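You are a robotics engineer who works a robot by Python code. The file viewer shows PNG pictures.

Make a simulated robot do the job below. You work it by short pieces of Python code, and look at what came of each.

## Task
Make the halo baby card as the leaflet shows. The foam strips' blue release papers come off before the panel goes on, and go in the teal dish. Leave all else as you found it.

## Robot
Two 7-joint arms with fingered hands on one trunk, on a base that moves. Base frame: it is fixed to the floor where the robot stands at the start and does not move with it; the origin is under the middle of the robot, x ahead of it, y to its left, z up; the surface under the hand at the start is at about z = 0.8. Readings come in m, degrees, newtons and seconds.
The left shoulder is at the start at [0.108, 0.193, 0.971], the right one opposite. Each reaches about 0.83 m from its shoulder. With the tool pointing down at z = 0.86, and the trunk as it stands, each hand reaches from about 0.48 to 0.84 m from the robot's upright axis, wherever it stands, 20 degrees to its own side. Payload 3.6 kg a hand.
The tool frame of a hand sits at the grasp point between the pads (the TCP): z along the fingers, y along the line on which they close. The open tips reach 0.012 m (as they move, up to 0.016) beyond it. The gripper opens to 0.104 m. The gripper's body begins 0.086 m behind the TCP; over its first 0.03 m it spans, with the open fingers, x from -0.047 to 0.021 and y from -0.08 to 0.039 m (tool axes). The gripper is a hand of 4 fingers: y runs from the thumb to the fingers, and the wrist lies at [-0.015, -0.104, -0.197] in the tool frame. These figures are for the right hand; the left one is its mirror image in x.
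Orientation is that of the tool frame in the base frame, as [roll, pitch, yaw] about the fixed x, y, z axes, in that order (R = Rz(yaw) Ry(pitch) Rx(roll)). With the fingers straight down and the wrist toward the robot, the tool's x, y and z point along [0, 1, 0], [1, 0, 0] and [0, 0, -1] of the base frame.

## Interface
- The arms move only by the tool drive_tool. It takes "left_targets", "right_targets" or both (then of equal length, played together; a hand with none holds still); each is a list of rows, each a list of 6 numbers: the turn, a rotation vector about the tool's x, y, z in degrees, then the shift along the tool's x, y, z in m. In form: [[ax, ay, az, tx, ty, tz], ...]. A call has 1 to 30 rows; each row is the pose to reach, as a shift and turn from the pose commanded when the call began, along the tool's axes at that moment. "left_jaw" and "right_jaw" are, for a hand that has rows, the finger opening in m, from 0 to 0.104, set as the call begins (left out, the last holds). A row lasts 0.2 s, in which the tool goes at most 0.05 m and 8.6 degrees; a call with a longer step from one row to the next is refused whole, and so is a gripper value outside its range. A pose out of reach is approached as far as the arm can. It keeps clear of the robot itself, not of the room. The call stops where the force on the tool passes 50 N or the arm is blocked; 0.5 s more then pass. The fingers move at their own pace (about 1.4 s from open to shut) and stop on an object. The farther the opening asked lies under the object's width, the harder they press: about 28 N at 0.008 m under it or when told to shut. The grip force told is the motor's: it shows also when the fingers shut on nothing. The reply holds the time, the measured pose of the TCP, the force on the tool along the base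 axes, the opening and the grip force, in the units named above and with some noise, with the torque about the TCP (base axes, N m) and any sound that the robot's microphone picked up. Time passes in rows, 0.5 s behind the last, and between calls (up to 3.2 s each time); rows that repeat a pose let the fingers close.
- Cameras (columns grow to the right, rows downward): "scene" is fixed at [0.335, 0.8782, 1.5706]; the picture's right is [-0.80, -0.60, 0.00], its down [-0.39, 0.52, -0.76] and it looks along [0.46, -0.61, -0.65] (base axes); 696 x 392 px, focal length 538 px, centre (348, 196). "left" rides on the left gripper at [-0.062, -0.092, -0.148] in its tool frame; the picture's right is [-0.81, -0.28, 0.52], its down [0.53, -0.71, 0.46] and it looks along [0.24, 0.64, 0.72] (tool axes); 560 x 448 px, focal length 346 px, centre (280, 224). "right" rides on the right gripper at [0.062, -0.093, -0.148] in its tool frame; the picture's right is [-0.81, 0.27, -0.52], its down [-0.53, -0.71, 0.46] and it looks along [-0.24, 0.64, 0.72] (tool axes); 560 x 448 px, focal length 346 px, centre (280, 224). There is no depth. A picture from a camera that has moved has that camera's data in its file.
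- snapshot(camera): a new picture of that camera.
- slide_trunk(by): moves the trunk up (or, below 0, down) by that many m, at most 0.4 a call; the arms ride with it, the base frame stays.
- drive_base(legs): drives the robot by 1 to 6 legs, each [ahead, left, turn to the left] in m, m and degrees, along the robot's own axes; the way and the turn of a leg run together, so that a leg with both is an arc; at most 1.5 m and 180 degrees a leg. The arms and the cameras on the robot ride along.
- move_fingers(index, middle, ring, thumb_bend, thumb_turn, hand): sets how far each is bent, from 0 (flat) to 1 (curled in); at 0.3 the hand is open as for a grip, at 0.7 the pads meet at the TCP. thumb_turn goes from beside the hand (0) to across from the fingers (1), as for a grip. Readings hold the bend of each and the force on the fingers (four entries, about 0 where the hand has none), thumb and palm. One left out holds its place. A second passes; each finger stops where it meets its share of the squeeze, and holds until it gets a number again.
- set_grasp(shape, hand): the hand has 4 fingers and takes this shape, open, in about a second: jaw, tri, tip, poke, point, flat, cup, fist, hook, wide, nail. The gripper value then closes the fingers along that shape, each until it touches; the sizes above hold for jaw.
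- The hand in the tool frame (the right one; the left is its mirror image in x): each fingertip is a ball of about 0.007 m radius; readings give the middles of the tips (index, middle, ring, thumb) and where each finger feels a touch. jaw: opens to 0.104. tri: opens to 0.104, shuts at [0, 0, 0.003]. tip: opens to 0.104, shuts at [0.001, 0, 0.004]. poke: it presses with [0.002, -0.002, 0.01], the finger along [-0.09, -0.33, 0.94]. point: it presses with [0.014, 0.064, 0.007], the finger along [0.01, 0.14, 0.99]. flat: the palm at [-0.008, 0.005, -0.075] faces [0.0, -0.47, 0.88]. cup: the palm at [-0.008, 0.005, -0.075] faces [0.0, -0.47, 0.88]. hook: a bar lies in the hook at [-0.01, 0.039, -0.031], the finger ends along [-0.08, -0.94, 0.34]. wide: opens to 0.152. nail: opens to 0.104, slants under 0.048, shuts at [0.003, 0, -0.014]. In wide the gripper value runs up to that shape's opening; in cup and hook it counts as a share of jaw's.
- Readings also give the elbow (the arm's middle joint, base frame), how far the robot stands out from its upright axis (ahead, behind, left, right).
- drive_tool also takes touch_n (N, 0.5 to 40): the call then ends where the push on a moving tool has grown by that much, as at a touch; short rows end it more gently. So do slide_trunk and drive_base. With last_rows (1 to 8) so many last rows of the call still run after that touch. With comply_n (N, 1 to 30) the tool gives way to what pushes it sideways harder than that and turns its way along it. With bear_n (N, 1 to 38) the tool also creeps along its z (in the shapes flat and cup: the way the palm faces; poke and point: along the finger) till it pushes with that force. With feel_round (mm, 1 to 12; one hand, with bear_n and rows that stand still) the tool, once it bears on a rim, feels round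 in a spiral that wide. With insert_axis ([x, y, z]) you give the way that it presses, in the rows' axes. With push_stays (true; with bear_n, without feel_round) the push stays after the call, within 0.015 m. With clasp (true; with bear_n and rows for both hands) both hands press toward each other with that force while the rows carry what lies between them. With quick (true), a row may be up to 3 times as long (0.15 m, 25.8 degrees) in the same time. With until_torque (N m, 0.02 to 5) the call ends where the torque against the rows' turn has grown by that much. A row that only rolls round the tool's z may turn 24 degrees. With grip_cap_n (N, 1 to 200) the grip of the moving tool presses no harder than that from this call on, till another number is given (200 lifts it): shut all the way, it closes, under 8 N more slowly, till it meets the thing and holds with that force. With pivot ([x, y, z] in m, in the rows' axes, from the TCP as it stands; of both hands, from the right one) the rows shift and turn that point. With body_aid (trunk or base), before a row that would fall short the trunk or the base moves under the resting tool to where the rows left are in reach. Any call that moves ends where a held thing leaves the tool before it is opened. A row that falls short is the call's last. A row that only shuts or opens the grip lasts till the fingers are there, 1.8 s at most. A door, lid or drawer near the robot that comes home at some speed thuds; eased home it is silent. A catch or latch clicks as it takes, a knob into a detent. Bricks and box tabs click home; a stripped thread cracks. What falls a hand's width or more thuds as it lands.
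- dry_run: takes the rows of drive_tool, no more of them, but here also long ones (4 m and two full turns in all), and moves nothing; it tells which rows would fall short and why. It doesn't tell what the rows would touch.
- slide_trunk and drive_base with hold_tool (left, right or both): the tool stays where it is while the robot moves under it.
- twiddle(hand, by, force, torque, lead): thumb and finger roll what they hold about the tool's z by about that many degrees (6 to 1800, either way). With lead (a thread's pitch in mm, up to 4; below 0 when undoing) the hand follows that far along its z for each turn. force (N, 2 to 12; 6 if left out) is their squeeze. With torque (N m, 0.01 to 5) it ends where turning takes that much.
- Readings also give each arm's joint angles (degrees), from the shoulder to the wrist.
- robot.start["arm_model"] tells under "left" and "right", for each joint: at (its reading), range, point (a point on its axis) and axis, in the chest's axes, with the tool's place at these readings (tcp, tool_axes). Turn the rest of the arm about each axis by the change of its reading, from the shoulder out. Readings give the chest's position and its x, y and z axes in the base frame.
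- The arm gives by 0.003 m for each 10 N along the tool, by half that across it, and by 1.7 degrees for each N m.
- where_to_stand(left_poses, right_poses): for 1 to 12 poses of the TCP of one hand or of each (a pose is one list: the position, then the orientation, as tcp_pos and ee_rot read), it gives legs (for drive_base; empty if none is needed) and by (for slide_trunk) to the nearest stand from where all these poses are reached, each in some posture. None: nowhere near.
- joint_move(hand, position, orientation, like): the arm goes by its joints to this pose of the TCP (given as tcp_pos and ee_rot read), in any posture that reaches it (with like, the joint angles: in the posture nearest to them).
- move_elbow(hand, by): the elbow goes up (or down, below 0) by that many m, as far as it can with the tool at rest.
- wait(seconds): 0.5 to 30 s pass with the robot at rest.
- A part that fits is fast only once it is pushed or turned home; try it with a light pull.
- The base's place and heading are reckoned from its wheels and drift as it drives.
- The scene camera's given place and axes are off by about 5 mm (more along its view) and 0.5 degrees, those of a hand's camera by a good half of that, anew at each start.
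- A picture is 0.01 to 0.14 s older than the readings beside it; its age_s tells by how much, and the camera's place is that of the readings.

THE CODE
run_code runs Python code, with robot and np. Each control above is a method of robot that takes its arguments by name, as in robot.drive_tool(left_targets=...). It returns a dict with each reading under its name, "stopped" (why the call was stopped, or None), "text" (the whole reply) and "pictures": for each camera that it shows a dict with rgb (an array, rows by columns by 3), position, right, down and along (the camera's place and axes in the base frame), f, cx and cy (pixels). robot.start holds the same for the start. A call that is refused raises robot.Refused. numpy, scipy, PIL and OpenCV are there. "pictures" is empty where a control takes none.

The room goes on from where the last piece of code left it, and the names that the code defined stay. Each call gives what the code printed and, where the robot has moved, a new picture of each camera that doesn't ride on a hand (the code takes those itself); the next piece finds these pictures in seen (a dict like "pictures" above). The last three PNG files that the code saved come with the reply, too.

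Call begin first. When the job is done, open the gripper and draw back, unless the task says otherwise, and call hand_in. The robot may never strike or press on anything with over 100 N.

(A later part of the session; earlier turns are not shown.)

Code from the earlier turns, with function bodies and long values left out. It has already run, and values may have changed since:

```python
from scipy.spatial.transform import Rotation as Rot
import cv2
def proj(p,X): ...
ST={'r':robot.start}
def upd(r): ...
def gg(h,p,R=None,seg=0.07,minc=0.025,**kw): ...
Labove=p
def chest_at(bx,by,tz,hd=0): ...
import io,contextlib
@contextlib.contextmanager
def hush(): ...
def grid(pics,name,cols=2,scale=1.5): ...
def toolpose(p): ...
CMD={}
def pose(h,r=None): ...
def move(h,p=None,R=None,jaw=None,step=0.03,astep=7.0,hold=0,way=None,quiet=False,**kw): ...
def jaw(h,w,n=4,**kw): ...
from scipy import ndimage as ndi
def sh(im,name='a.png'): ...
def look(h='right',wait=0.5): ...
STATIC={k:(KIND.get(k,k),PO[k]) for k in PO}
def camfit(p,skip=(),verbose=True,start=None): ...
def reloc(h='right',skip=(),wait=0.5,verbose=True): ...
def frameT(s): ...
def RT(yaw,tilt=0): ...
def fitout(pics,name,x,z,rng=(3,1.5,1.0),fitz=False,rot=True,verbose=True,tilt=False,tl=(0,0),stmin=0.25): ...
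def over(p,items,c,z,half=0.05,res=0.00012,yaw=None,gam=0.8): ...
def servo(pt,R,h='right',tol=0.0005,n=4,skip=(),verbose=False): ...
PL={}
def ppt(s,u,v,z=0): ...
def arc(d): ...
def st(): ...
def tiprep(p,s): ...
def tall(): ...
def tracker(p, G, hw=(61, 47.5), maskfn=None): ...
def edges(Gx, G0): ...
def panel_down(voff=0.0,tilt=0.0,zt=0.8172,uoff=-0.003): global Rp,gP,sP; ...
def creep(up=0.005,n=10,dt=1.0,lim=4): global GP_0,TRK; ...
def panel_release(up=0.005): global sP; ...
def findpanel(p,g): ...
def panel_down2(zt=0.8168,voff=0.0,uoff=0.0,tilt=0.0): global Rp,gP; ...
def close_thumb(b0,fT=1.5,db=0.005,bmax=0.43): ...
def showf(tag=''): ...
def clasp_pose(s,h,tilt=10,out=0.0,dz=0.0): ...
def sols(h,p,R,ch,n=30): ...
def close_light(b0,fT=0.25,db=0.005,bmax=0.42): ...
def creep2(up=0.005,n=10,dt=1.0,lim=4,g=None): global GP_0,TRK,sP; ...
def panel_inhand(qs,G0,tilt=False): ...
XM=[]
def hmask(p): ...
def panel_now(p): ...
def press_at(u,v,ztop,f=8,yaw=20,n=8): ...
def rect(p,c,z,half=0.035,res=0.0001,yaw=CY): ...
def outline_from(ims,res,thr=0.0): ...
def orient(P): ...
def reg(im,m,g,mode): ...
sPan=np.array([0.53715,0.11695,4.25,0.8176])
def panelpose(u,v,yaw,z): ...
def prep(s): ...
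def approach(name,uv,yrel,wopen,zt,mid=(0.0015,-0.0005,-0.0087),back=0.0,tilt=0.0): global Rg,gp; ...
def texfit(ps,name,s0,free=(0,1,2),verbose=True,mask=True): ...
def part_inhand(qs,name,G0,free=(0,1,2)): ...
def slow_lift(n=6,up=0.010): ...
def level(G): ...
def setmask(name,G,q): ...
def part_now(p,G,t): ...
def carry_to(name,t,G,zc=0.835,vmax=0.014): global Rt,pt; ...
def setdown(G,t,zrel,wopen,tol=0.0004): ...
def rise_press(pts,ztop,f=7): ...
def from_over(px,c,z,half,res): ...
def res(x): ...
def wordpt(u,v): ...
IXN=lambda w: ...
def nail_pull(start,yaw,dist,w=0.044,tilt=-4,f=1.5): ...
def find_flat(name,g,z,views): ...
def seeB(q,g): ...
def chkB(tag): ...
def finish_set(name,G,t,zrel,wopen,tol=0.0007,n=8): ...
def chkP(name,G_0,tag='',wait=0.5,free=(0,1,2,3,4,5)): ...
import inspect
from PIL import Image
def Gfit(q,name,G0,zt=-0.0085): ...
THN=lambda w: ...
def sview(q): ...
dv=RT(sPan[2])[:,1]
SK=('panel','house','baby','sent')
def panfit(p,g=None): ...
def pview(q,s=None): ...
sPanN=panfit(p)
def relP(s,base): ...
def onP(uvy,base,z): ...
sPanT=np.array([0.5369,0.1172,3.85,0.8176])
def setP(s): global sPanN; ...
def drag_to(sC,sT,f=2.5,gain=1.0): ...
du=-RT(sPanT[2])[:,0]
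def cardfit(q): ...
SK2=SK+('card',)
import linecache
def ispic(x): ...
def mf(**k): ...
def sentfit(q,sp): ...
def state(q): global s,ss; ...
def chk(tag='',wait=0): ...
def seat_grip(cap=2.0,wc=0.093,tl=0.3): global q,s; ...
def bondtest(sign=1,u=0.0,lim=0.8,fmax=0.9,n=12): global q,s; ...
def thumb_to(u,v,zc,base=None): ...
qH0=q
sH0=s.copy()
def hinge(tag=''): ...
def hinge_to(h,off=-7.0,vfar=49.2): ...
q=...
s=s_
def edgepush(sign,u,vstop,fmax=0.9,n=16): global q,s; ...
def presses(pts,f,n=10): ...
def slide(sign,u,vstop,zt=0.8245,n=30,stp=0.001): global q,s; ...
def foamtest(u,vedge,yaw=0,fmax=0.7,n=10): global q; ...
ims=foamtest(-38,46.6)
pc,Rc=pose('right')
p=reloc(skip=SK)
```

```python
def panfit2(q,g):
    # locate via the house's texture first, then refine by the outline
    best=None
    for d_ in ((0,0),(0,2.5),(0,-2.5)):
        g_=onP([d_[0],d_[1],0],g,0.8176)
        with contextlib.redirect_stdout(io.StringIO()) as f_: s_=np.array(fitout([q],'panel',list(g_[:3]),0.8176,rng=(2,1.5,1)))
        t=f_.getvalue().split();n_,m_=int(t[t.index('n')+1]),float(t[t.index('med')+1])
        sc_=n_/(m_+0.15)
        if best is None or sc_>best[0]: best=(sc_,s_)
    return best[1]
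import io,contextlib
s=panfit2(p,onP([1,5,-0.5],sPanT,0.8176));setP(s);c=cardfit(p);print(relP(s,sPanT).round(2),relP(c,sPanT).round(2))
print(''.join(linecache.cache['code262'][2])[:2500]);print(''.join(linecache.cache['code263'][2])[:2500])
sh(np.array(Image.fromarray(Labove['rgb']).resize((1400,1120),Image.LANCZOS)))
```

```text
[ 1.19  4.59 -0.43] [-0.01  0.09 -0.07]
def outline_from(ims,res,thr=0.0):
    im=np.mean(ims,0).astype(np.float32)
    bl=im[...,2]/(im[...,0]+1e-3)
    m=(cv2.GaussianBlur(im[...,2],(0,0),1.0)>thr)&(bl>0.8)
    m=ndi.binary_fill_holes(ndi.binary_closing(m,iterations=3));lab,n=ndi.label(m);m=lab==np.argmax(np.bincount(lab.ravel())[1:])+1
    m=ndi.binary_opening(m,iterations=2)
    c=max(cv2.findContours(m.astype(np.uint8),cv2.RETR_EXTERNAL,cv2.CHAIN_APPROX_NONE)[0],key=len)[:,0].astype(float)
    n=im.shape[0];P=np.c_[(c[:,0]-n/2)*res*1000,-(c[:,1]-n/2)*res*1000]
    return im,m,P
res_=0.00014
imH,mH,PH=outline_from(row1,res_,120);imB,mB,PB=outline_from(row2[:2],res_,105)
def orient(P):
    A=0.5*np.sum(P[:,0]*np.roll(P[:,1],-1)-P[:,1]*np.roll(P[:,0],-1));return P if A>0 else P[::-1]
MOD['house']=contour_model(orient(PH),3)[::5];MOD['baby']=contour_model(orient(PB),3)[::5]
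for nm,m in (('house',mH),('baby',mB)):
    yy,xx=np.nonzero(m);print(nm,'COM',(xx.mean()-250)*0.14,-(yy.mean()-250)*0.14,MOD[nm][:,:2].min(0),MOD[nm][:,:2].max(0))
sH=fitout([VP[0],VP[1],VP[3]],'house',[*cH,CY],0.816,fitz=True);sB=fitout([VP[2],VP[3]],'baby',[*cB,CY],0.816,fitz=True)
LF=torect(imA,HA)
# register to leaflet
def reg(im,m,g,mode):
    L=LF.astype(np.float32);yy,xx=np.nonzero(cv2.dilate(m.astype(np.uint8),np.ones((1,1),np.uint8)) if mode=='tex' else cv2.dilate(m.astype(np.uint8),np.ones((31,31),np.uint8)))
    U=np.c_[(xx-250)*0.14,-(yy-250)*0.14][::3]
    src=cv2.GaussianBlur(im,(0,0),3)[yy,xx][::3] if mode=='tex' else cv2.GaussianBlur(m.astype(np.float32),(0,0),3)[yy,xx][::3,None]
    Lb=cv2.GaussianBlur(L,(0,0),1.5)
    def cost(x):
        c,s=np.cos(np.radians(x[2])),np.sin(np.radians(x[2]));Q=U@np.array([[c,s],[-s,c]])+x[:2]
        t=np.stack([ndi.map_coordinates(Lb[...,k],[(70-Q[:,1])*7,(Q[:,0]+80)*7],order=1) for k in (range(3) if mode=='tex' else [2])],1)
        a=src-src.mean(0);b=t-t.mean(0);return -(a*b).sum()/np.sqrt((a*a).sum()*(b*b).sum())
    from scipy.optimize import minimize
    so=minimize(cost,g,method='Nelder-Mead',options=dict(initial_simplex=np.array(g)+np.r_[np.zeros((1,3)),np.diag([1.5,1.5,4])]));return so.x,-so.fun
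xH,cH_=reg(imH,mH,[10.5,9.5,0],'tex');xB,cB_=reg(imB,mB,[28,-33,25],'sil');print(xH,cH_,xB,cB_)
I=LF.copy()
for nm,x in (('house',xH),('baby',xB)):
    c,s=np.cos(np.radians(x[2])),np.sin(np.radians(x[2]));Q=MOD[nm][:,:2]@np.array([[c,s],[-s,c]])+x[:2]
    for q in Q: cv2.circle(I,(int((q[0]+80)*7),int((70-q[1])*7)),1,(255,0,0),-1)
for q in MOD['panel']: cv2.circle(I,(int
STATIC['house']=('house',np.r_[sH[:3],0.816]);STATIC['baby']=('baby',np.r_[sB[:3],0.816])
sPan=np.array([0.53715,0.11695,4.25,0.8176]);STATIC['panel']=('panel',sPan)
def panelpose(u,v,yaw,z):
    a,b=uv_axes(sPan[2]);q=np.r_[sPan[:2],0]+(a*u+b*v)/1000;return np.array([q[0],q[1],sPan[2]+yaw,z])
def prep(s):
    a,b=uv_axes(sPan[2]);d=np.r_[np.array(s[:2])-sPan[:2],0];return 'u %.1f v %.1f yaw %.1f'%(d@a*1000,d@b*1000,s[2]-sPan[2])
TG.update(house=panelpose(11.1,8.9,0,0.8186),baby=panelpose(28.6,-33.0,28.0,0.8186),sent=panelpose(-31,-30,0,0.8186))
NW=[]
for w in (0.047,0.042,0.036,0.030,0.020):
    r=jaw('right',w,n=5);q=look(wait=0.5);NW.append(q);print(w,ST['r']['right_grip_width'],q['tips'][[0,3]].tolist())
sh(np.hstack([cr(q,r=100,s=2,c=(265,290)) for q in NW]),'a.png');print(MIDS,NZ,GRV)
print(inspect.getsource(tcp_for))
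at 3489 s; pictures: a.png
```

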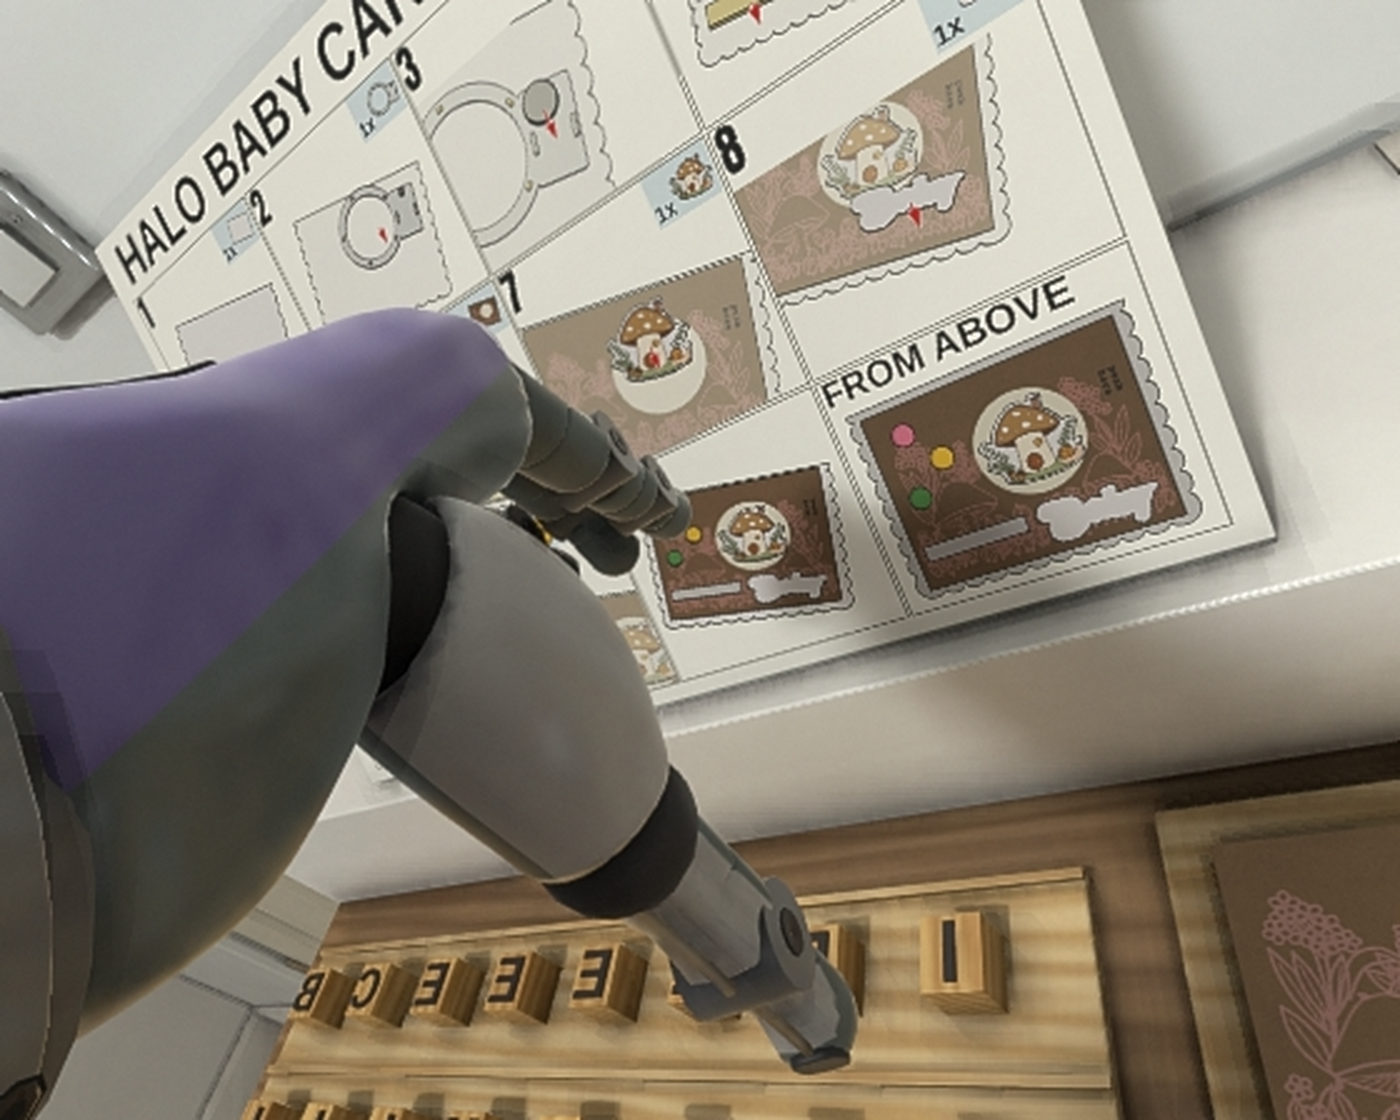

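```python
_panfit=panfit
def panfit(q,g=None): return panfit2(q,sPanN if g is None else g)
edgepush(-1,-6,0.8,n=20)
with hush(): assert gg('right',[0.545,0.07,0.87],RT(25),seg=0.1)
p=reloc(skip=SK);s=panfit(p,s);setP(s);c=cardfit(p);print(relP(s,c).round(2),relP(c,sPanT).round(2))
sh(over(p,[('panel',sPanT)],sPan,0.8176,half=0.08,res=0.00016,yaw=sPan[2]))
```

```text
servo err mm [-0.04 -0.32 -0.23] its 1
panel/card [ 0.98  4.61 -0.29] card [ 0.1   0.41 -0.22] 0.0 0.1 [-7.9, 58.6, 2.6]
panel/card [ 1.    4.53 -0.34] card [ 0.08  0.45 -0.14] 0.0 0.0 [-7.7, 57.9, 3.5]
panel/card [ 0.99  4.48 -0.37] card [ 0.1   0.4  -0.17] 0.0 0.1 [-7.2, 57.0, 2.1]
panel/card [ 0.98  4.53 -0.34] card [ 0.1   0.46 -0.17] 0.0 0.1 [-6.4, 57.3, 2.5]
panel/card [ 0.98  4.55 -0.35] card [ 0.08  0.46 -0.15] 0.1 0.1 [-7.0, 56.9, 3.6]
panel/card [ 0.99  4.5  -0.36] card [ 0.09  0.47 -0.15] 0.0 0.1 [-7.2, 56.6, 3.1]
panel/card [ 0.98  4.51 -0.31] card [ 0.08  0.53 -0.11] 0.1 0.0 [-7.1, 56.5, 2.2]
panel/card [ 1.11  3.37 -0.23] card [ 0.07  0.39 -0.21] 0.0 0.0 [-6.8, 56.2, 3.6]
panel/card [ 1.14  3.3  -0.26] card [ 0.07  0.48 -0.13] 0.0 0.1 [-7.3, 56.5, 2.1]
panel/card [ 1.28  2.6  -0.29] card [ 0.1   0.36 -0.23] 0.1 0.1 [-7.1, 56.3, 2.1]
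panel/card [ 1.19  2.12 -0.06] card [ 0.09  0.41 -0.16] 0.0 0.0 [-7.5, 56.3, 2.2]
panel/card [ 1.19  2.12 -0.03] card [ 0.04  0.42 -0.18] 0.0 0.1 [-7.5, 56.3, 3.2]
panel/card [ 1.32  1.66 -0.05] card [ 0.06  0.32 -0.23] 0.1 0.1 [-7.1, 56.0, 3.1]
panel/card [1.22 1.1  0.09] card [ 0.08  0.45 -0.13] 0.1 0.0 [-7.4, 56.4, 2.2]
panel/card [1.3  0.8  0.04] card [ 0.08  0.35 -0.2 ] 0.1 0.1 [-6.8, 55.9, 3.2]
after: panel/card [1.32 0.67 0.05] card [ 0.08  0.35 -0.23]
camfit n 859 d [ 0.35 -1.81  0.05  0.25  0.01 -0.24] sd [0.21 0.26 0.22] tool [0.5449 0.0694 0.8702] cmd [0.5448 0.0703 0.87  ]
[1.53 0.39 0.01] [-0.03  0.06 -0.07]
at 3520 s; pictures: scene, a.png
```

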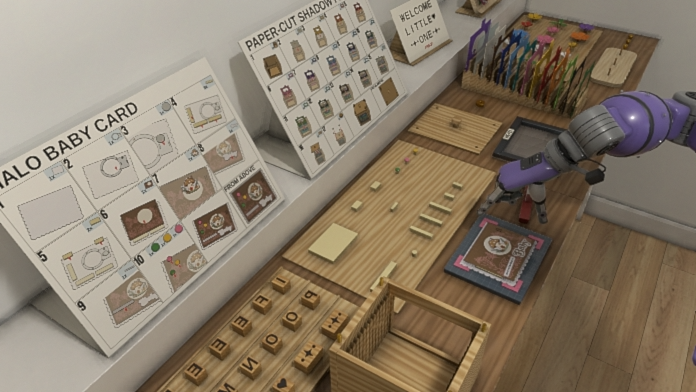

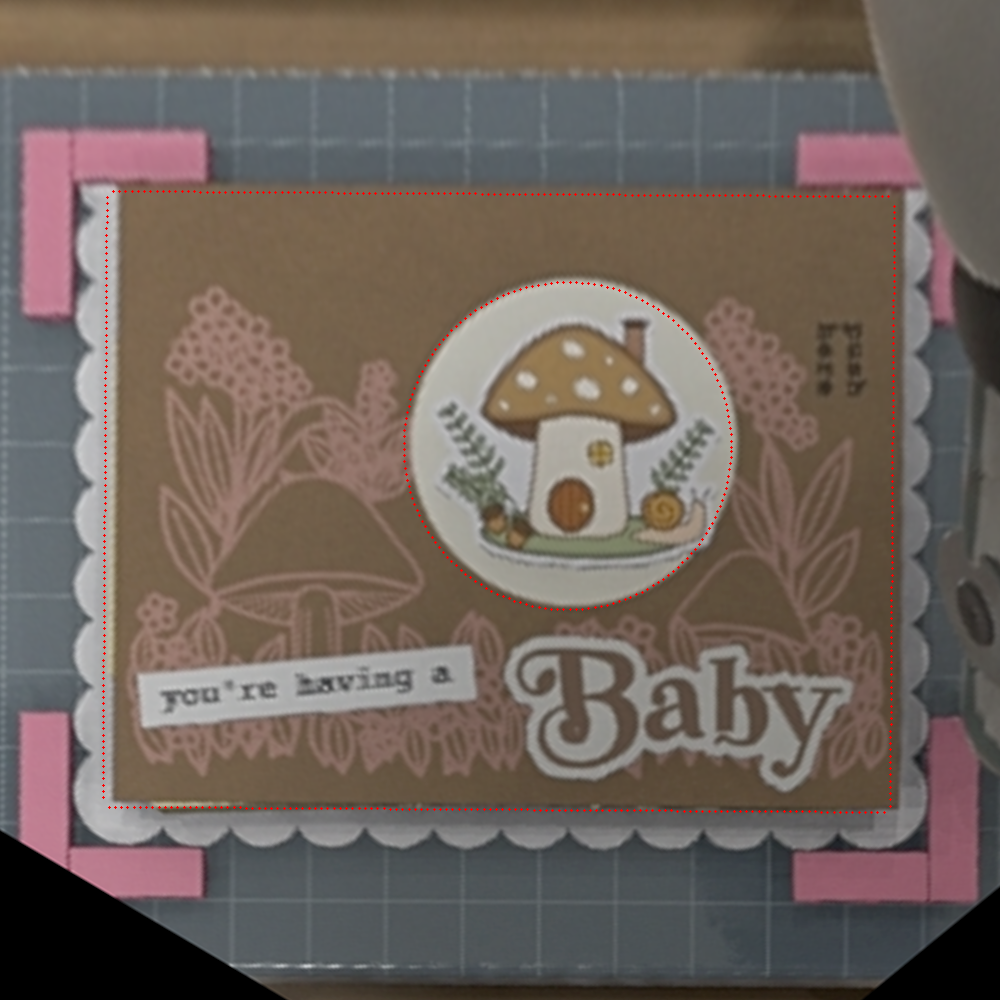

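```python
def fence(side,ustop,dyaw=0.0,v0=0.0,n=14):
    # side=+1: stand right of the panel and push left
    global s,q
    pc,Rc=pose('right');move('right',np.r_[pc[:2],max(pc[2],0.85)],Rc,step=0.008,quiet=True)
    jaw('right',0.026,n=10,grip_cap_n=200);tp=np.array(ST['r']['right_fingertips'])
    yw=-np.degrees((tp[0,0]-tp[3,0])/(tp[0,1]-tp[3,1]))
    R=RT(sPanT[2]+dyaw+0.5*yw,0.3);P0=ppt(s,side*73,v0);g=np.array([P0[0],P0[1],0.8255])
    with hush(): assert gg('right',g+[0,0,0.015],R,seg=0.1)
    reloc(skip=SK,verbose=False);p=servo(g+[0,0,0.005],R,skip=SK);print(tiprep(p,s)[[0,3]].tolist())
    for dz in (0.003,0.001,0):
        r=move('right',g+[0,0,dz],R,quiet=True)
        if max(r['right_finger forces'])>0.5: print('touch',dz);break
    u0=relP(s,sPanT)[0];b=None
    for k in range(n):
        q=reloc(skip=SK,verbose=False);s_=_panfit(q,s);e=relP(s_,sPanT)
        if b is None: b=e[0]-u0
        print(e.round(2),'u %.2f'%(e[0]-b),st(),tiprep(q,s_)[[0,3]].tolist());s=s_
        if (e[0]-b-ustop)*side<0 or max(ST['r']['right_finger forces'])>0.9: break
        pc,Rc=pose('right');move('right',np.r_[(pc-side*du*(0.0005 if k>1 else 0.001))[:2],g[2]],R,step=0.0003,quiet=True)
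    pc,Rc=pose('right');move('right',pc+side*du*0.002+[0,0,0.001],Rc,step=0.001,quiet=True);move('right',pc+side*du*0.003+[0,0,0.025],Rc,step=0.004,quiet=True)
def survey(show=True):
    global s,p,c
    with hush(): assert gg('right',[0.545,0.065,0.87],RT(25),seg=0.1)
    p=reloc(skip=SK,verbose=False);s=panfit(p,s);setP(s);c=cardfit(p);print('panel/card',relP(s,c).round(2),'card',relP(c,sPanT).round(2))
    if show: sh(over(p,[('panel',sPanT)],sPan,0.8176,half=0.08,res=0.00016,yaw=sPan[2]))
fence(1,0.45);survey()
```

```text
servo err mm [ 0.49 -0.17  0.09] its 3
[[73.1, 20.4, 9.0], [73.3, -20.7, 10.3]]
touch 0
[ 1.4   0.97 -0.29] u 1.50 (0.0272, 0.1, 0.4, 0.3) [[72.6, 19.6, 3.2], [73.3, -21.2, 4.4]]
[ 1.39  0.94 -0.27] u 1.49 (0.0277, 0.0, 0.0, 0.0) [[71.2, 19.9, 5.1], [71.9, -20.9, 6.3]]
[ 1.34  0.97 -0.42] u 1.44 (0.0277, 0.1, 0.0, 0.1) [[71.2, 19.9, 4.2], [72.0, -20.9, 5.4]]
[ 1.29  0.93 -0.37] u 1.39 (0.0277, 0.1, 0.0, 0.0) [[70.2, 19.4, 4.1], [71.4, -21.4, 5.4]]
[ 1.26  0.91 -0.43] u 1.36 (0.024, 0.1, 1.8, 1.3) [[70.2, 19.2, 3.1], [70.0, -20.3, 4.6]]
panel/card [1.48 0.37 0.16] card [ 0.04  0.01 -0.15]
at 3543 s; pictures: scene, a.png
```

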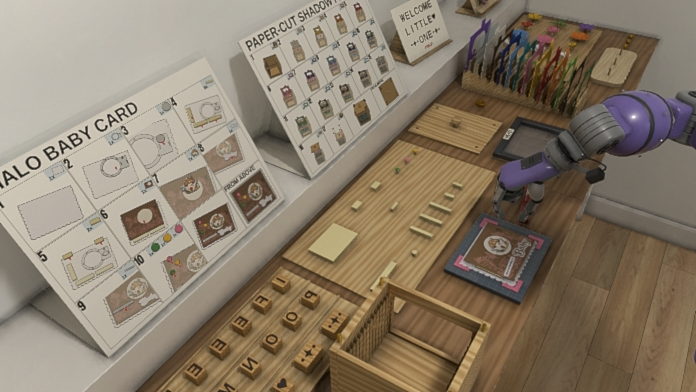

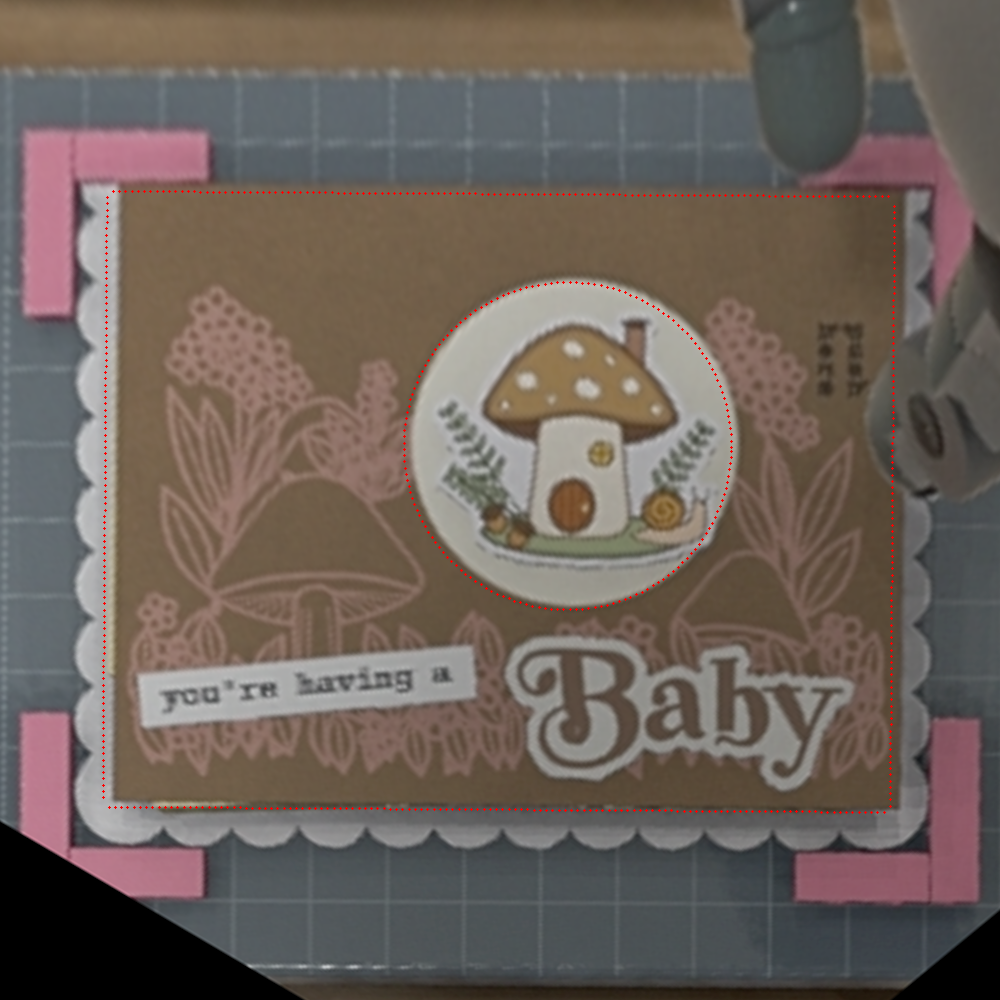

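```python
exec(inspect.getsource(fence).replace('0.8255','0.8268').replace('side*73','side*72'))
fence(1,0.45);survey()
```

```text
servo err mm [-0.24  0.23  0.28] its 0
[[71.8, 20.4, 11.9], [72.0, -20.6, 11.5]]
[ 1.45  0.99 -0.25] u 1.52 (0.0281, 0.0, 0.1, 0.0) [[72.6, 20.6, 6.7], [73.0, -20.4, 6.2]]
[ 1.35  0.96 -0.39] u 1.41 (0.0281, 0.1, 0.0, 0.1) [[71.5, 21.3, 6.7], [71.6, -19.7, 6.2]]
[ 1.42  1.01 -0.21] u 1.48 (0.0281, 0.2, 0.1, 0.0) [[71.1, 20.2, 6.4], [71.0, -20.8, 5.9]]
[ 1.33  0.96 -0.37] u 1.40 (0.0281, 0.0, 0.1, 0.1) [[70.1, 19.8, 6.4], [70.5, -21.2, 6.0]]
[ 1.35  1.   -0.28] u 1.42 (0.0281, 0.1, 0.0, 0.0) [[69.6, 20.6, 6.3], [69.9, -20.4, 5.9]]
[ 1.32  0.94 -0.34] u 1.38 (0.0281, 0.1, 0.0, 0.0) [[69.8, 20.7, 7.2], [69.9, -20.3, 7.1]]
[ 1.43  0.89 -0.15] u 1.49 (0.0281, 0.1, 0.1, 0.0) [[69.6, 20.5, 6.1], [69.5, -20.5, 5.6]]
[ 0.67  1.24 -0.22] u 0.73 (0.0281, 0.0, 0.1, 0.1) [[69.0, 20.5, 6.3], [69.0, -20.5, 5.9]]
[ 0.73  1.18 -0.27] u 0.79 (0.0281, 0.0, 0.0, 0.0) [[68.9, 20.8, 7.5], [69.3, -20.2, 6.9]]
[-0.21  1.34 -0.44] u -0.15 (0.0282, 0.0, 0.0, 0.1) [[68.2, 20.9, 6.5], [68.7, -20.3, 5.8]]
panel/card [ 0.15  0.75 -0.14] card [-0.01  0.02 -0.13]
at 3566 s; pictures: scene, a.png
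```

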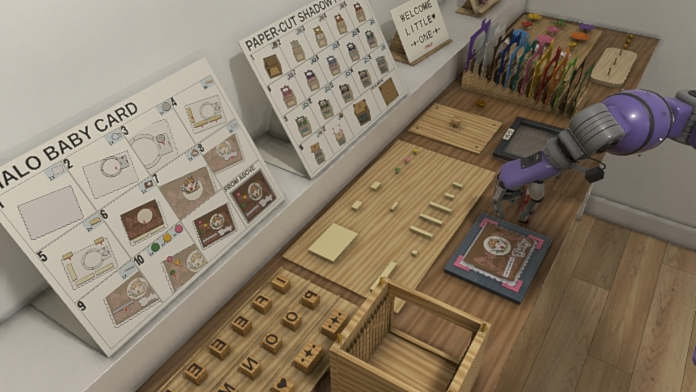

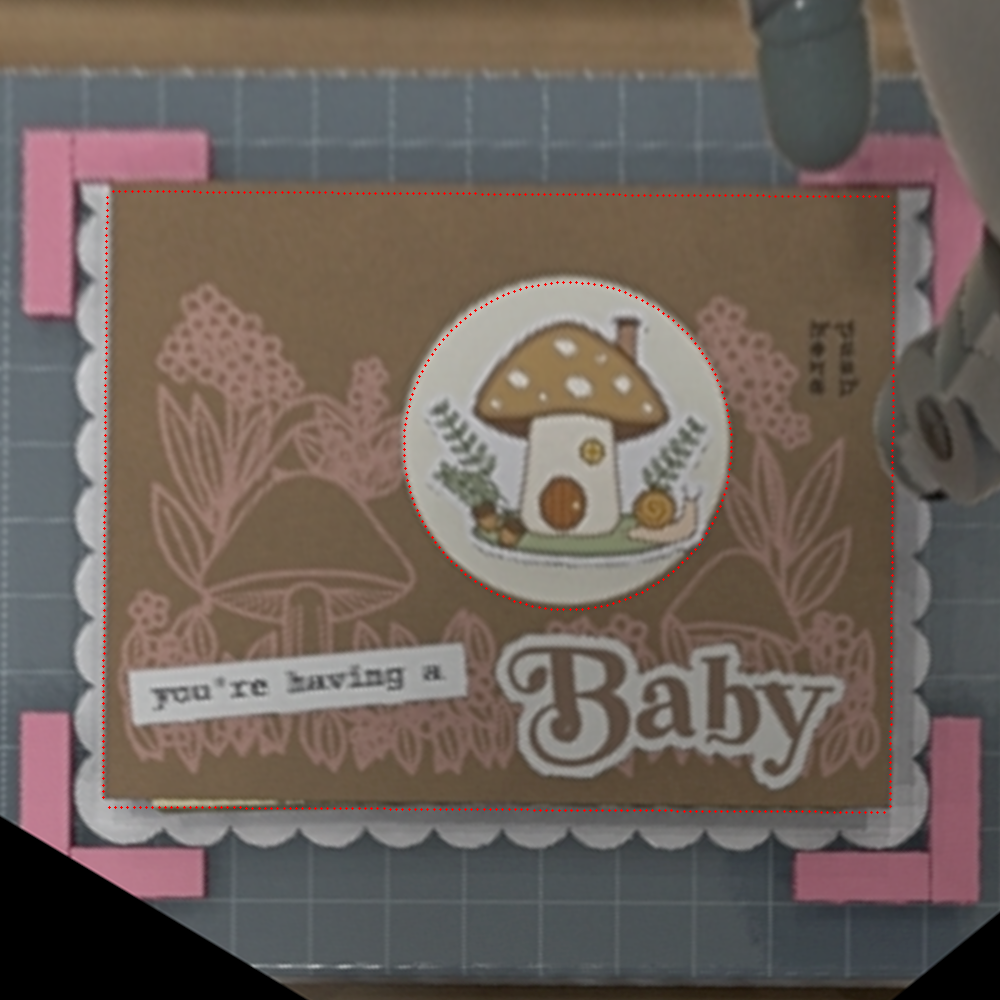

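```python
presses([(-55,0),(-44,41),(49,42),(28,-43.5),(-28,-42.5)],22,n=25)
survey(False)
edgepush(-1,-3,0.35)
```

```text
(-55, 0) z 0.829 F [-2.3, 0.3, 22.4] [-1.81, -0.65, 20.82] None []
(-44, 41) z 0.8283 F [-0.6, -0.4, 23.2] [-2.03, -0.48, 20.4] None []
(49, 42) z 0.8283 F [-1.9, -0.9, 22.9] [-2.44, -0.74, 20.38] None []
(28, -43.5) z 0.8286 F [-1.6, -0.4, 21.5] [-1.22, -0.87, 20.68] None []
(-28, -42.5) z 0.8279 F [-1.1, -1.2, 23.3] [-0.74, -1.17, 20.48] None []
panel/card [ 0.68  0.87 -0.07] card [-0.19  0.9   0.38]
servo err mm [-0.6   0.54  0.22] its 3
touch 0.001
panel/card [ 1.75 -1.87  0.92] card [-0.22  0.85  0.27] 0.1 0.3 [-2.4, 63.2, 4.5]
after: panel/card [2.36 0.7  0.05] card [-0.22  1.01  0.32]
at 3641 s; pictures: scene
```

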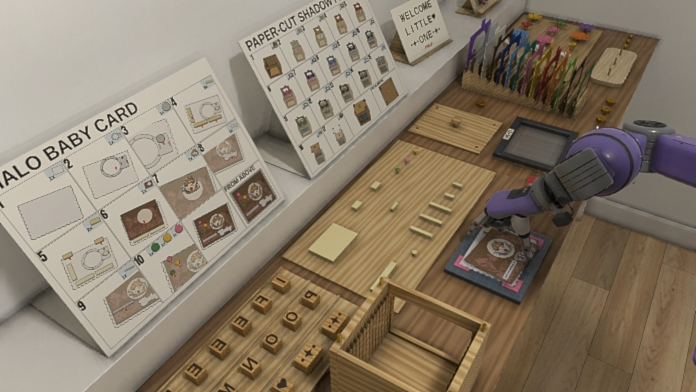

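```python
s=onP([0.5,1.5,0],sPanT,0.8176);survey();tall()
for d_ in ((0,0),(2,0),(2,2),(0,2)):
    s_=fitout([p],'panel',list(onP([*d_,0],sPanT,0.8176)[:3]),0.8176,rng=(2,1.5,1));print(relP(s_,sPanT).round(2))
```

```text
panel/card [ 0.3   0.88 -0.22] card [-0.11  0.33  0.3 ]
w 0.0962 gf 0.1 ff [0.0, 0.0, 0.0, 0.0, 0.1, 0.1] F [0.6, 0.4, 0.0] 
 touch None 
 tips [[-0.0002, 0.0594, 0.002], [-0.0094, -0.0037, -0.0468], [-0.0249, -0.0067, -0.0558], [-0.0006, -0.0603, 0.0011]] None
fit panel [0.5381 0.1177 3.8253 0.8176] n 331 med 0.37
[-0.38  1.21 -0.02]
fit panel [0.5383 0.1157 3.8771 0.8176] n 318 med 0.31
[1.6  1.27 0.03]
fit panel [0.5383 0.1157 3.9024 0.8176] n 320 med 0.33
[1.6  1.29 0.05]
fit panel [0.5381 0.1176 3.82   0.8176] n 329 med 0.37
[-0.32  1.2  -0.03]
at 3646 s; pictures: scene, a.png
```

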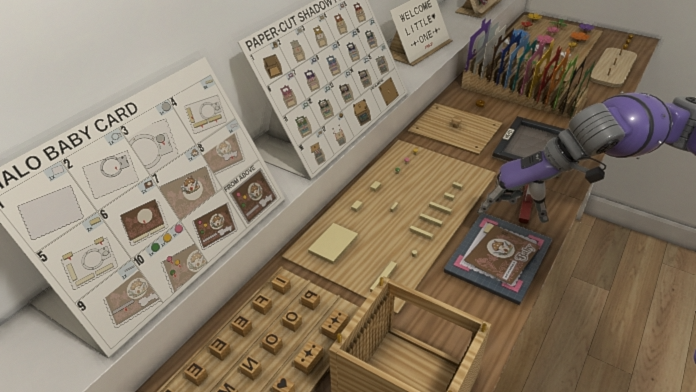

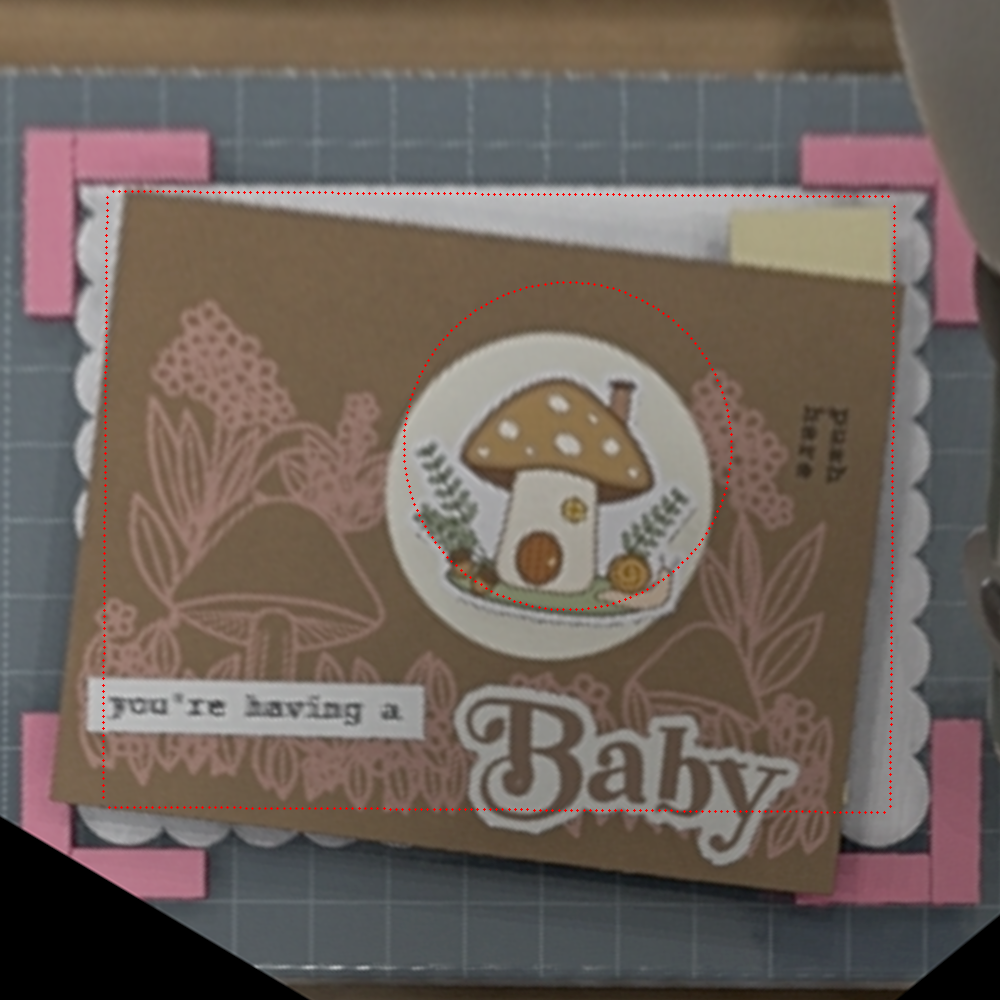

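```python
s=np.array(fitout([p],'panel',list(onP([-3.6,-7.0,-6.3],sPanT,0.8176)[:3]),0.8176,rng=(2,1.5,1)));print(relP(s,sPanT).round(2))
UU=np.array([(u,v) for u in np.arange(-61,61.1,1.3) for v in np.arange(-47,47.1,1.3)])/1000
def samp(q,s_,U,I):
    T=frameT(s_);x=proj(q,T[:3,3]+U@T[:3,:2].T);return np.stack([ndi.map_coordinates(I[...,k],[x[:,1]-0.5,x[:,0]-0.5],order=1) for k in range(I.shape[2])],1),x
def feat(q,sg):
    g=np.log(cv2.GaussianBlur(q['rgb'].astype(np.float32),(0,0),sg)+8);return np.dstack([g[...,2]-g[...,1]*0.8,g[...,0]-g[...,1],0.5*(g[...,1]-cv2.GaussianBlur(g[...,1],(0,0),10))])
PTEX=samp(p,s,UU,feat(p,2.0))[0]
def panlocate(q,g,rng=(12,12,9)):
    I=feat(q,2.0);hm=cv2.dilate(hmask(q),np.ones((15,15),np.uint8));_,x=samp(q,g,UU,I);xi=np.clip(x.astype(int),0,[559,447])
    ok=(hm[xi[:,1],xi[:,0]]==0)&(x[:,0]>8)&(x[:,0]<552)&(x[:,1]>8)&(x[:,1]<440)
    def ncc(x,k):
        a=samp(q,onP(x,g,0.8176),UU[ok][::k],I)[0];b=PTEX[ok][::k];a=a-a.mean(0);b=b-b.mean(0);return (a*b).sum()/np.sqrt((a*a).sum()*(b*b).sum())
    C=[(ncc((a,b,c),7),(a,b,c)) for a in np.arange(-rng[0],rng[0]+.1,2) for b in np.arange(-rng[1],rng[1]+.1,2) for c in np.arange(-rng[2],rng[2]+.1,3)]
    from scipy.optimize import minimize
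    x0=np.array(max(C)[1],float);so=minimize(lambda x:-ncc(x,1),x0,method='Nelder-Mead',options=dict(initial_simplex=x0+np.r_[np.zeros((1,3)),np.eye(3)],xatol=0.03,fatol=1e-4))
    return onP(so.x,g,0.8176),-so.fun
def panfit(q,g=None,rng=(4,4,3)):
    global PNCC
    s_,PNCC=panlocate(q,sPanN if g is None else g,rng)
    if PNCC<0.6: s_,PNCC=panlocate(q,sPanT)
    return s_
import time;t0=time.time();s2,n_=panlocate(p,sPanT);print(relP(s2,sPanT).round(2),n_,time.time()-t0)
s2,n_=panlocate(q,sPanT);print(relP(s2,sPanT).round(2),n_)
s2,n_=panlocate(qH0,sPanT);print(relP(s2,sPanT).round(2),n_,relP(sH0,sPanT).round(2))
setP(s);sh(over(p,[('panel',s),STATIC['sent'],STATIC['baby'],STATIC['house']],sPan,0.8176,half=0.08,res=0.00016,yaw=sPan[2]))
```

```text
fit panel [ 0.53    0.1201 -2.6535  0.8176] n 600 med 0.25
[-3.4  -6.71 -6.5 ]
[-3.41 -6.71 -6.51] 0.9999971985816956 2.984445810317993
[-3.74 -5.67 -5.65] 0.9161879420280457
[ 0.24 -0.92  0.19] 0.9615790843963623 [ 0.17 -1.18  0.21]
at 3646 s; pictures: a.png
```

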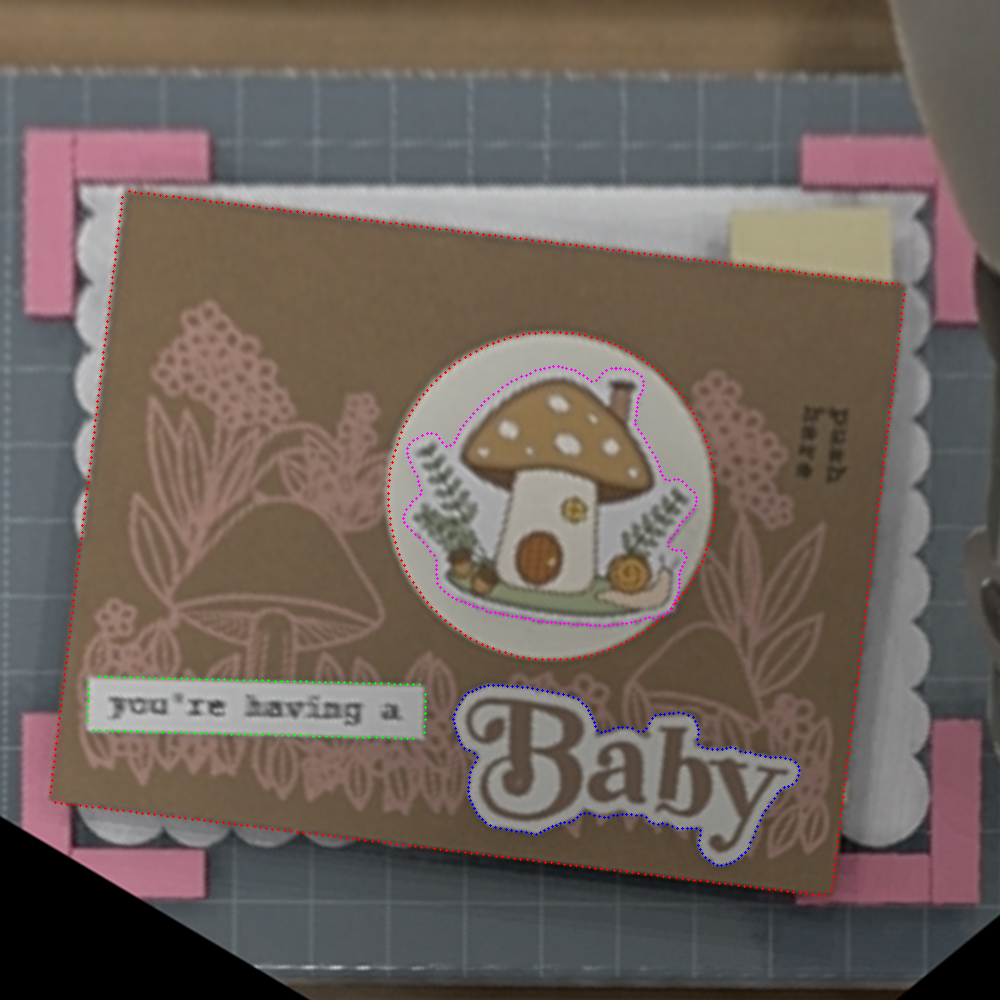

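```python
def reloc2(n=1,wait=0.5,h='right'):
    # relocalise with the panel masked out of the card's outline
    q=look(h,wait);cn=np.array([[-1,-1],[1,-1],[1,1],[-1,1]])*[66,52.5]
    XM[:]=[proj(q,np.array([ppt(sPanN,a,b) for a,b in cn]))];q=camfit(q,SK,False);XM[:]=[]
    a,A=toolpose(q);pc,Rc=pose(h);CMD[h]=(a,Rc@Rot.from_rotvec(0.6*Rot.from_matrix(Rc.T@A).as_rotvec()).as_matrix());return q
def push_edge(sign,u,done,stp=0.001,n=25,zc=0.0042):
    global s,q
    k_=3 if sign>0 else 0;tip=np.array(ST['r']['right_fingertips'][k_])
    R=RT(sPanT[2],0.3+3.0*sign);P=ppt(s,u,-sign*(49.3+9.0));g=np.array([P[0],P[1],0.8176+zc])-R@tip
    with hush(): assert gg('right',g+[0,0,0.014],R,seg=0.1)
    reloc2();move('right',g+[0,0,0.006],R,step=0.003,quiet=True);reloc2()
    for dz in (0.004,0.002,0.001,0):
        r=move('right',g+[0,0,dz],R,quiet=True)
        if max(r['right_finger forces'])>0.5: print('touch',dz);g[2]+=dz+0.0005;break
    for k in range(n):
        q=reloc2();s=panfit(q,s);setP(s);e=relP(s,sPanT);f=ST['r']['right_finger forces'];print('panel',e.round(2),'ncc %.2f'%PNCC,f[0],f[4],tiprep(q,s)[k_].tolist())
        if done(e) or max(f)>0.9: break
        pc,Rc=pose('right');move('right',np.r_[(pc+sign*dv*(stp(e) if callable(stp) else stp))[:2],g[2]],R,step=0.0004,quiet=True)
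    pc,Rc=pose('right');move('right',pc-sign*dv*0.0015+[0,0,0.001],Rc,step=0.001,quiet=True);move('right',pc-sign*dv*0.0015+[0,0,0.014],Rc,step=0.003,quiet=True)
def survey(show=True):
    global s,p,c
    with hush(): assert gg('right',[0.545,0.065,0.87],RT(25),seg=0.1)
    p=reloc2();s=panfit(p,s);setP(s)
    cn=np.array([[-1,-1],[1,-1],[1,1],[-1,1]])*[64.5,51];XM[:]=[proj(p,np.array([ppt(s,a,b) for a,b in cn]))];c=cardfit(p);XM[:]=[]
    print('panel',relP(s,sPanT).round(2),'ncc %.2f'%PNCC,'card',relP(c,sPanT).round(2),'panel/card',relP(s,c).round(2))
    if show: sh(over(p,[('panel',sPanT)],sPan,0.8176,half=0.08,res=0.00016,yaw=sPan[2]))
push_edge(1,33,lambda e:e[2]>-0.8 or e[1]>-0.8,stp=lambda e:0.0015 if e[2]<-2.5 else 0.0006)
survey()
```

```text
panel [-3.59 -6.04 -6.33] ncc 0.97 0.1 0.1 [34.0, -59.3, 3.8]
panel [-3.6  -6.06 -6.34] ncc 0.96 0.0 0.0 [32.7, -58.6, 4.6]
panel [-3.68 -5.96 -6.18] ncc 0.96 0.0 0.0 [32.7, -57.2, 4.4]
panel [-4.01 -5.43 -5.63] ncc 0.96 0.2 0.0 [32.4, -57.2, 4.4]
panel [-5.11 -3.64 -3.71] ncc 0.97 0.0 0.0 [31.6, -57.6, 3.4]
panel [-5.34 -3.4  -3.49] ncc 0.96 0.1 0.1 [31.9, -56.6, 5.4]
panel [-6.45 -2.24 -2.1 ] ncc 0.97 0.1 0.1 [31.2, -57.8, 3.9]
panel [-6.54 -1.49 -1.52] ncc 0.96 0.0 0.1 [31.1, -57.4, 4.0]
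panel [-6.58 -2.   -1.57] ncc 0.96 0.1 0.1 [31.0, -57.6, 4.2]
panel [-7.03 -0.77 -1.19] ncc 0.96 0.0 0.0 [30.3, -57.5, 3.9]
panel [-7.16 -1.03 -1.23] ncc 0.99 card [-0.11  0.37  0.45] panel/card [-7.07 -1.35 -1.67]
at 3688 s; pictures: scene, a.png
```

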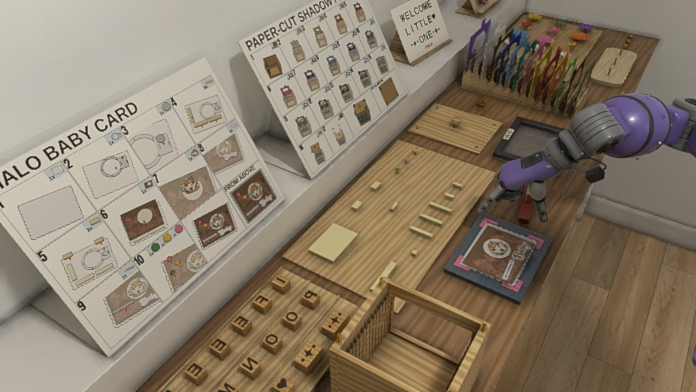

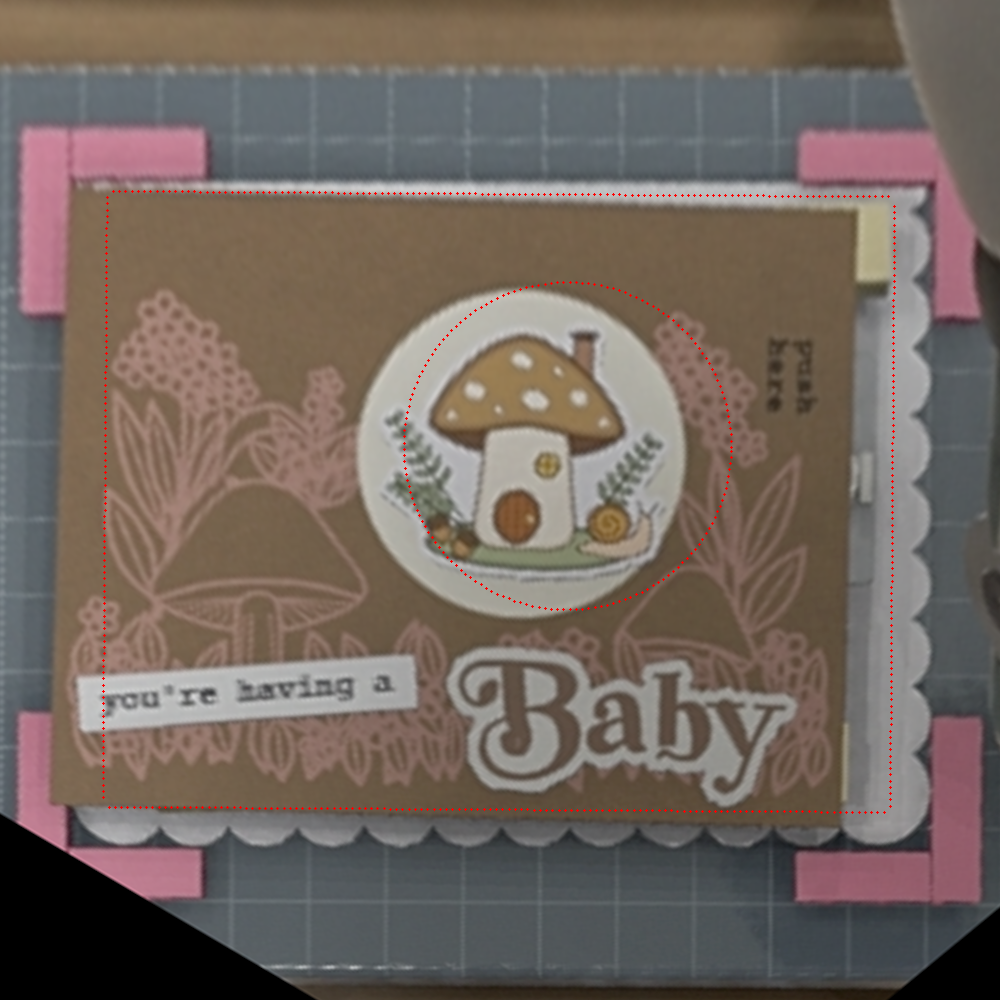

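```python
THR=np.array([0.002,-0.013,-0.015]);THL=THR*[-1,1,1]
def cl_pose(h,s_,v=-5,out=6.0,zc=0.0038,tilt=8,yaw=90):
    sg=1 if h=='right' else -1;R=RT(s_[2]+sg*yaw,tilt);P=ppt(s_,sg*(63+out),v);return np.array([P[0],P[1],0.8176+zc])-R@(THR if sg>0 else THL),R
sC_=onP([-3,0,0],sPanT,0.8176)
for st_ in [(0.069,0.20,0.087),(0.069,0.12,0.087),(0.069,0.05,0.087),(0.0,0.12,0.087),(0.0,0.12,0.16),(0.069,0.12,0.16),(0.069,0.2,0.16),(-0.06,0.12,0.12),(-0.06,0.05,0.16)]:
    ch=chest_at(*st_);L_=sols('left',*cl_pose('left',sC_),ch,16);R_=sols('right',*cl_pose('right',sC_),ch,8)
    print(st_,'L',len(L_),[(round(c_,3),q_.round().astype(int).tolist(),pts[3].round(2).tolist()) for c_,q_,pts in L_[:1]],'worst %.3f'%L_[-1][0] if L_ else '','R',len(R_),R_[0][1].round() if R_ else '')
```

```text
(0.069, 0.2, 0.087) L 10 [(np.float64(0.005), [154, 22, -142, 110, 7, 13, 89], [0.43, 0.49, 1.18])] worst -0.075 R 5 [-31. 129.  44. 104. -27.  42.  96.]
(0.069, 0.12, 0.087) L 10 [(np.float64(-0.015), [139, 48, -121, 112, 127, -30, -50], [0.38, 0.53, 1.1])] worst -0.072 R 7 [-36. 138.  51. 106. -32.  33. 108.]
(0.069, 0.05, 0.087) L 8 [(np.float64(-0.003), [154, 51, -142, 111, -26, 31, 101], [0.35, 0.47, 1.14])] worst -0.043 R 4 [-58. 142.  81. 104. 114. -42. -42.]
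(0.0, 0.12, 0.087) L 12 [(np.float64(-0.006), [145, 35, -133, 94, -20, 33, 102], [0.35, 0.47, 1.13])] worst -0.072 R 6 [115.  40. -88.  87. -59.  58. 120.]
(0.0, 0.12, 0.16) L 7 [(np.float64(-0.014), [120, 37, -115, 86, -41, 36, 110], [0.34, 0.48, 1.11])] worst -0.061 R 6 [ 111.   36. -101.   78.  -49.   50.  106.]
(0.069, 0.12, 0.16) L 12 [(np.float64(-0.004), [127, 43, -126, 104, -45, 24, 116], [0.39, 0.51, 1.14])] worst -0.072 R 4 [ 134.   34. -137.   98.  -15.   28.   87.]
(0.069, 0.2, 0.16) L 11 [(np.float64(0.006), [137, 21, -141, 102, 9, 12, 80], [0.44, 0.49, 1.19])] worst -0.075 R 5 [ 118.   53. -112.   97.  -45.   45.  101.]
(-0.06, 0.12, 0.12) L 12 [(np.float64(-0.009), [130, 28, -125, 71, -20, 43, 98], [0.31, 0.44, 1.11])] worst -0.052 R 5 [ 120.   27. -107.   61.  -36.   58.   99.]
(-0.06, 0.05, 0.16) L 8 [(np.float64(-0.001), [121, 34, -121, 63, -22, 50, 89], [0.29, 0.39, 1.11])] worst -0.029 R 4 [103.  16. -83.  51. 119. -62. -73.]
at 3688 s; pictures: none, as the robot has not moved
```

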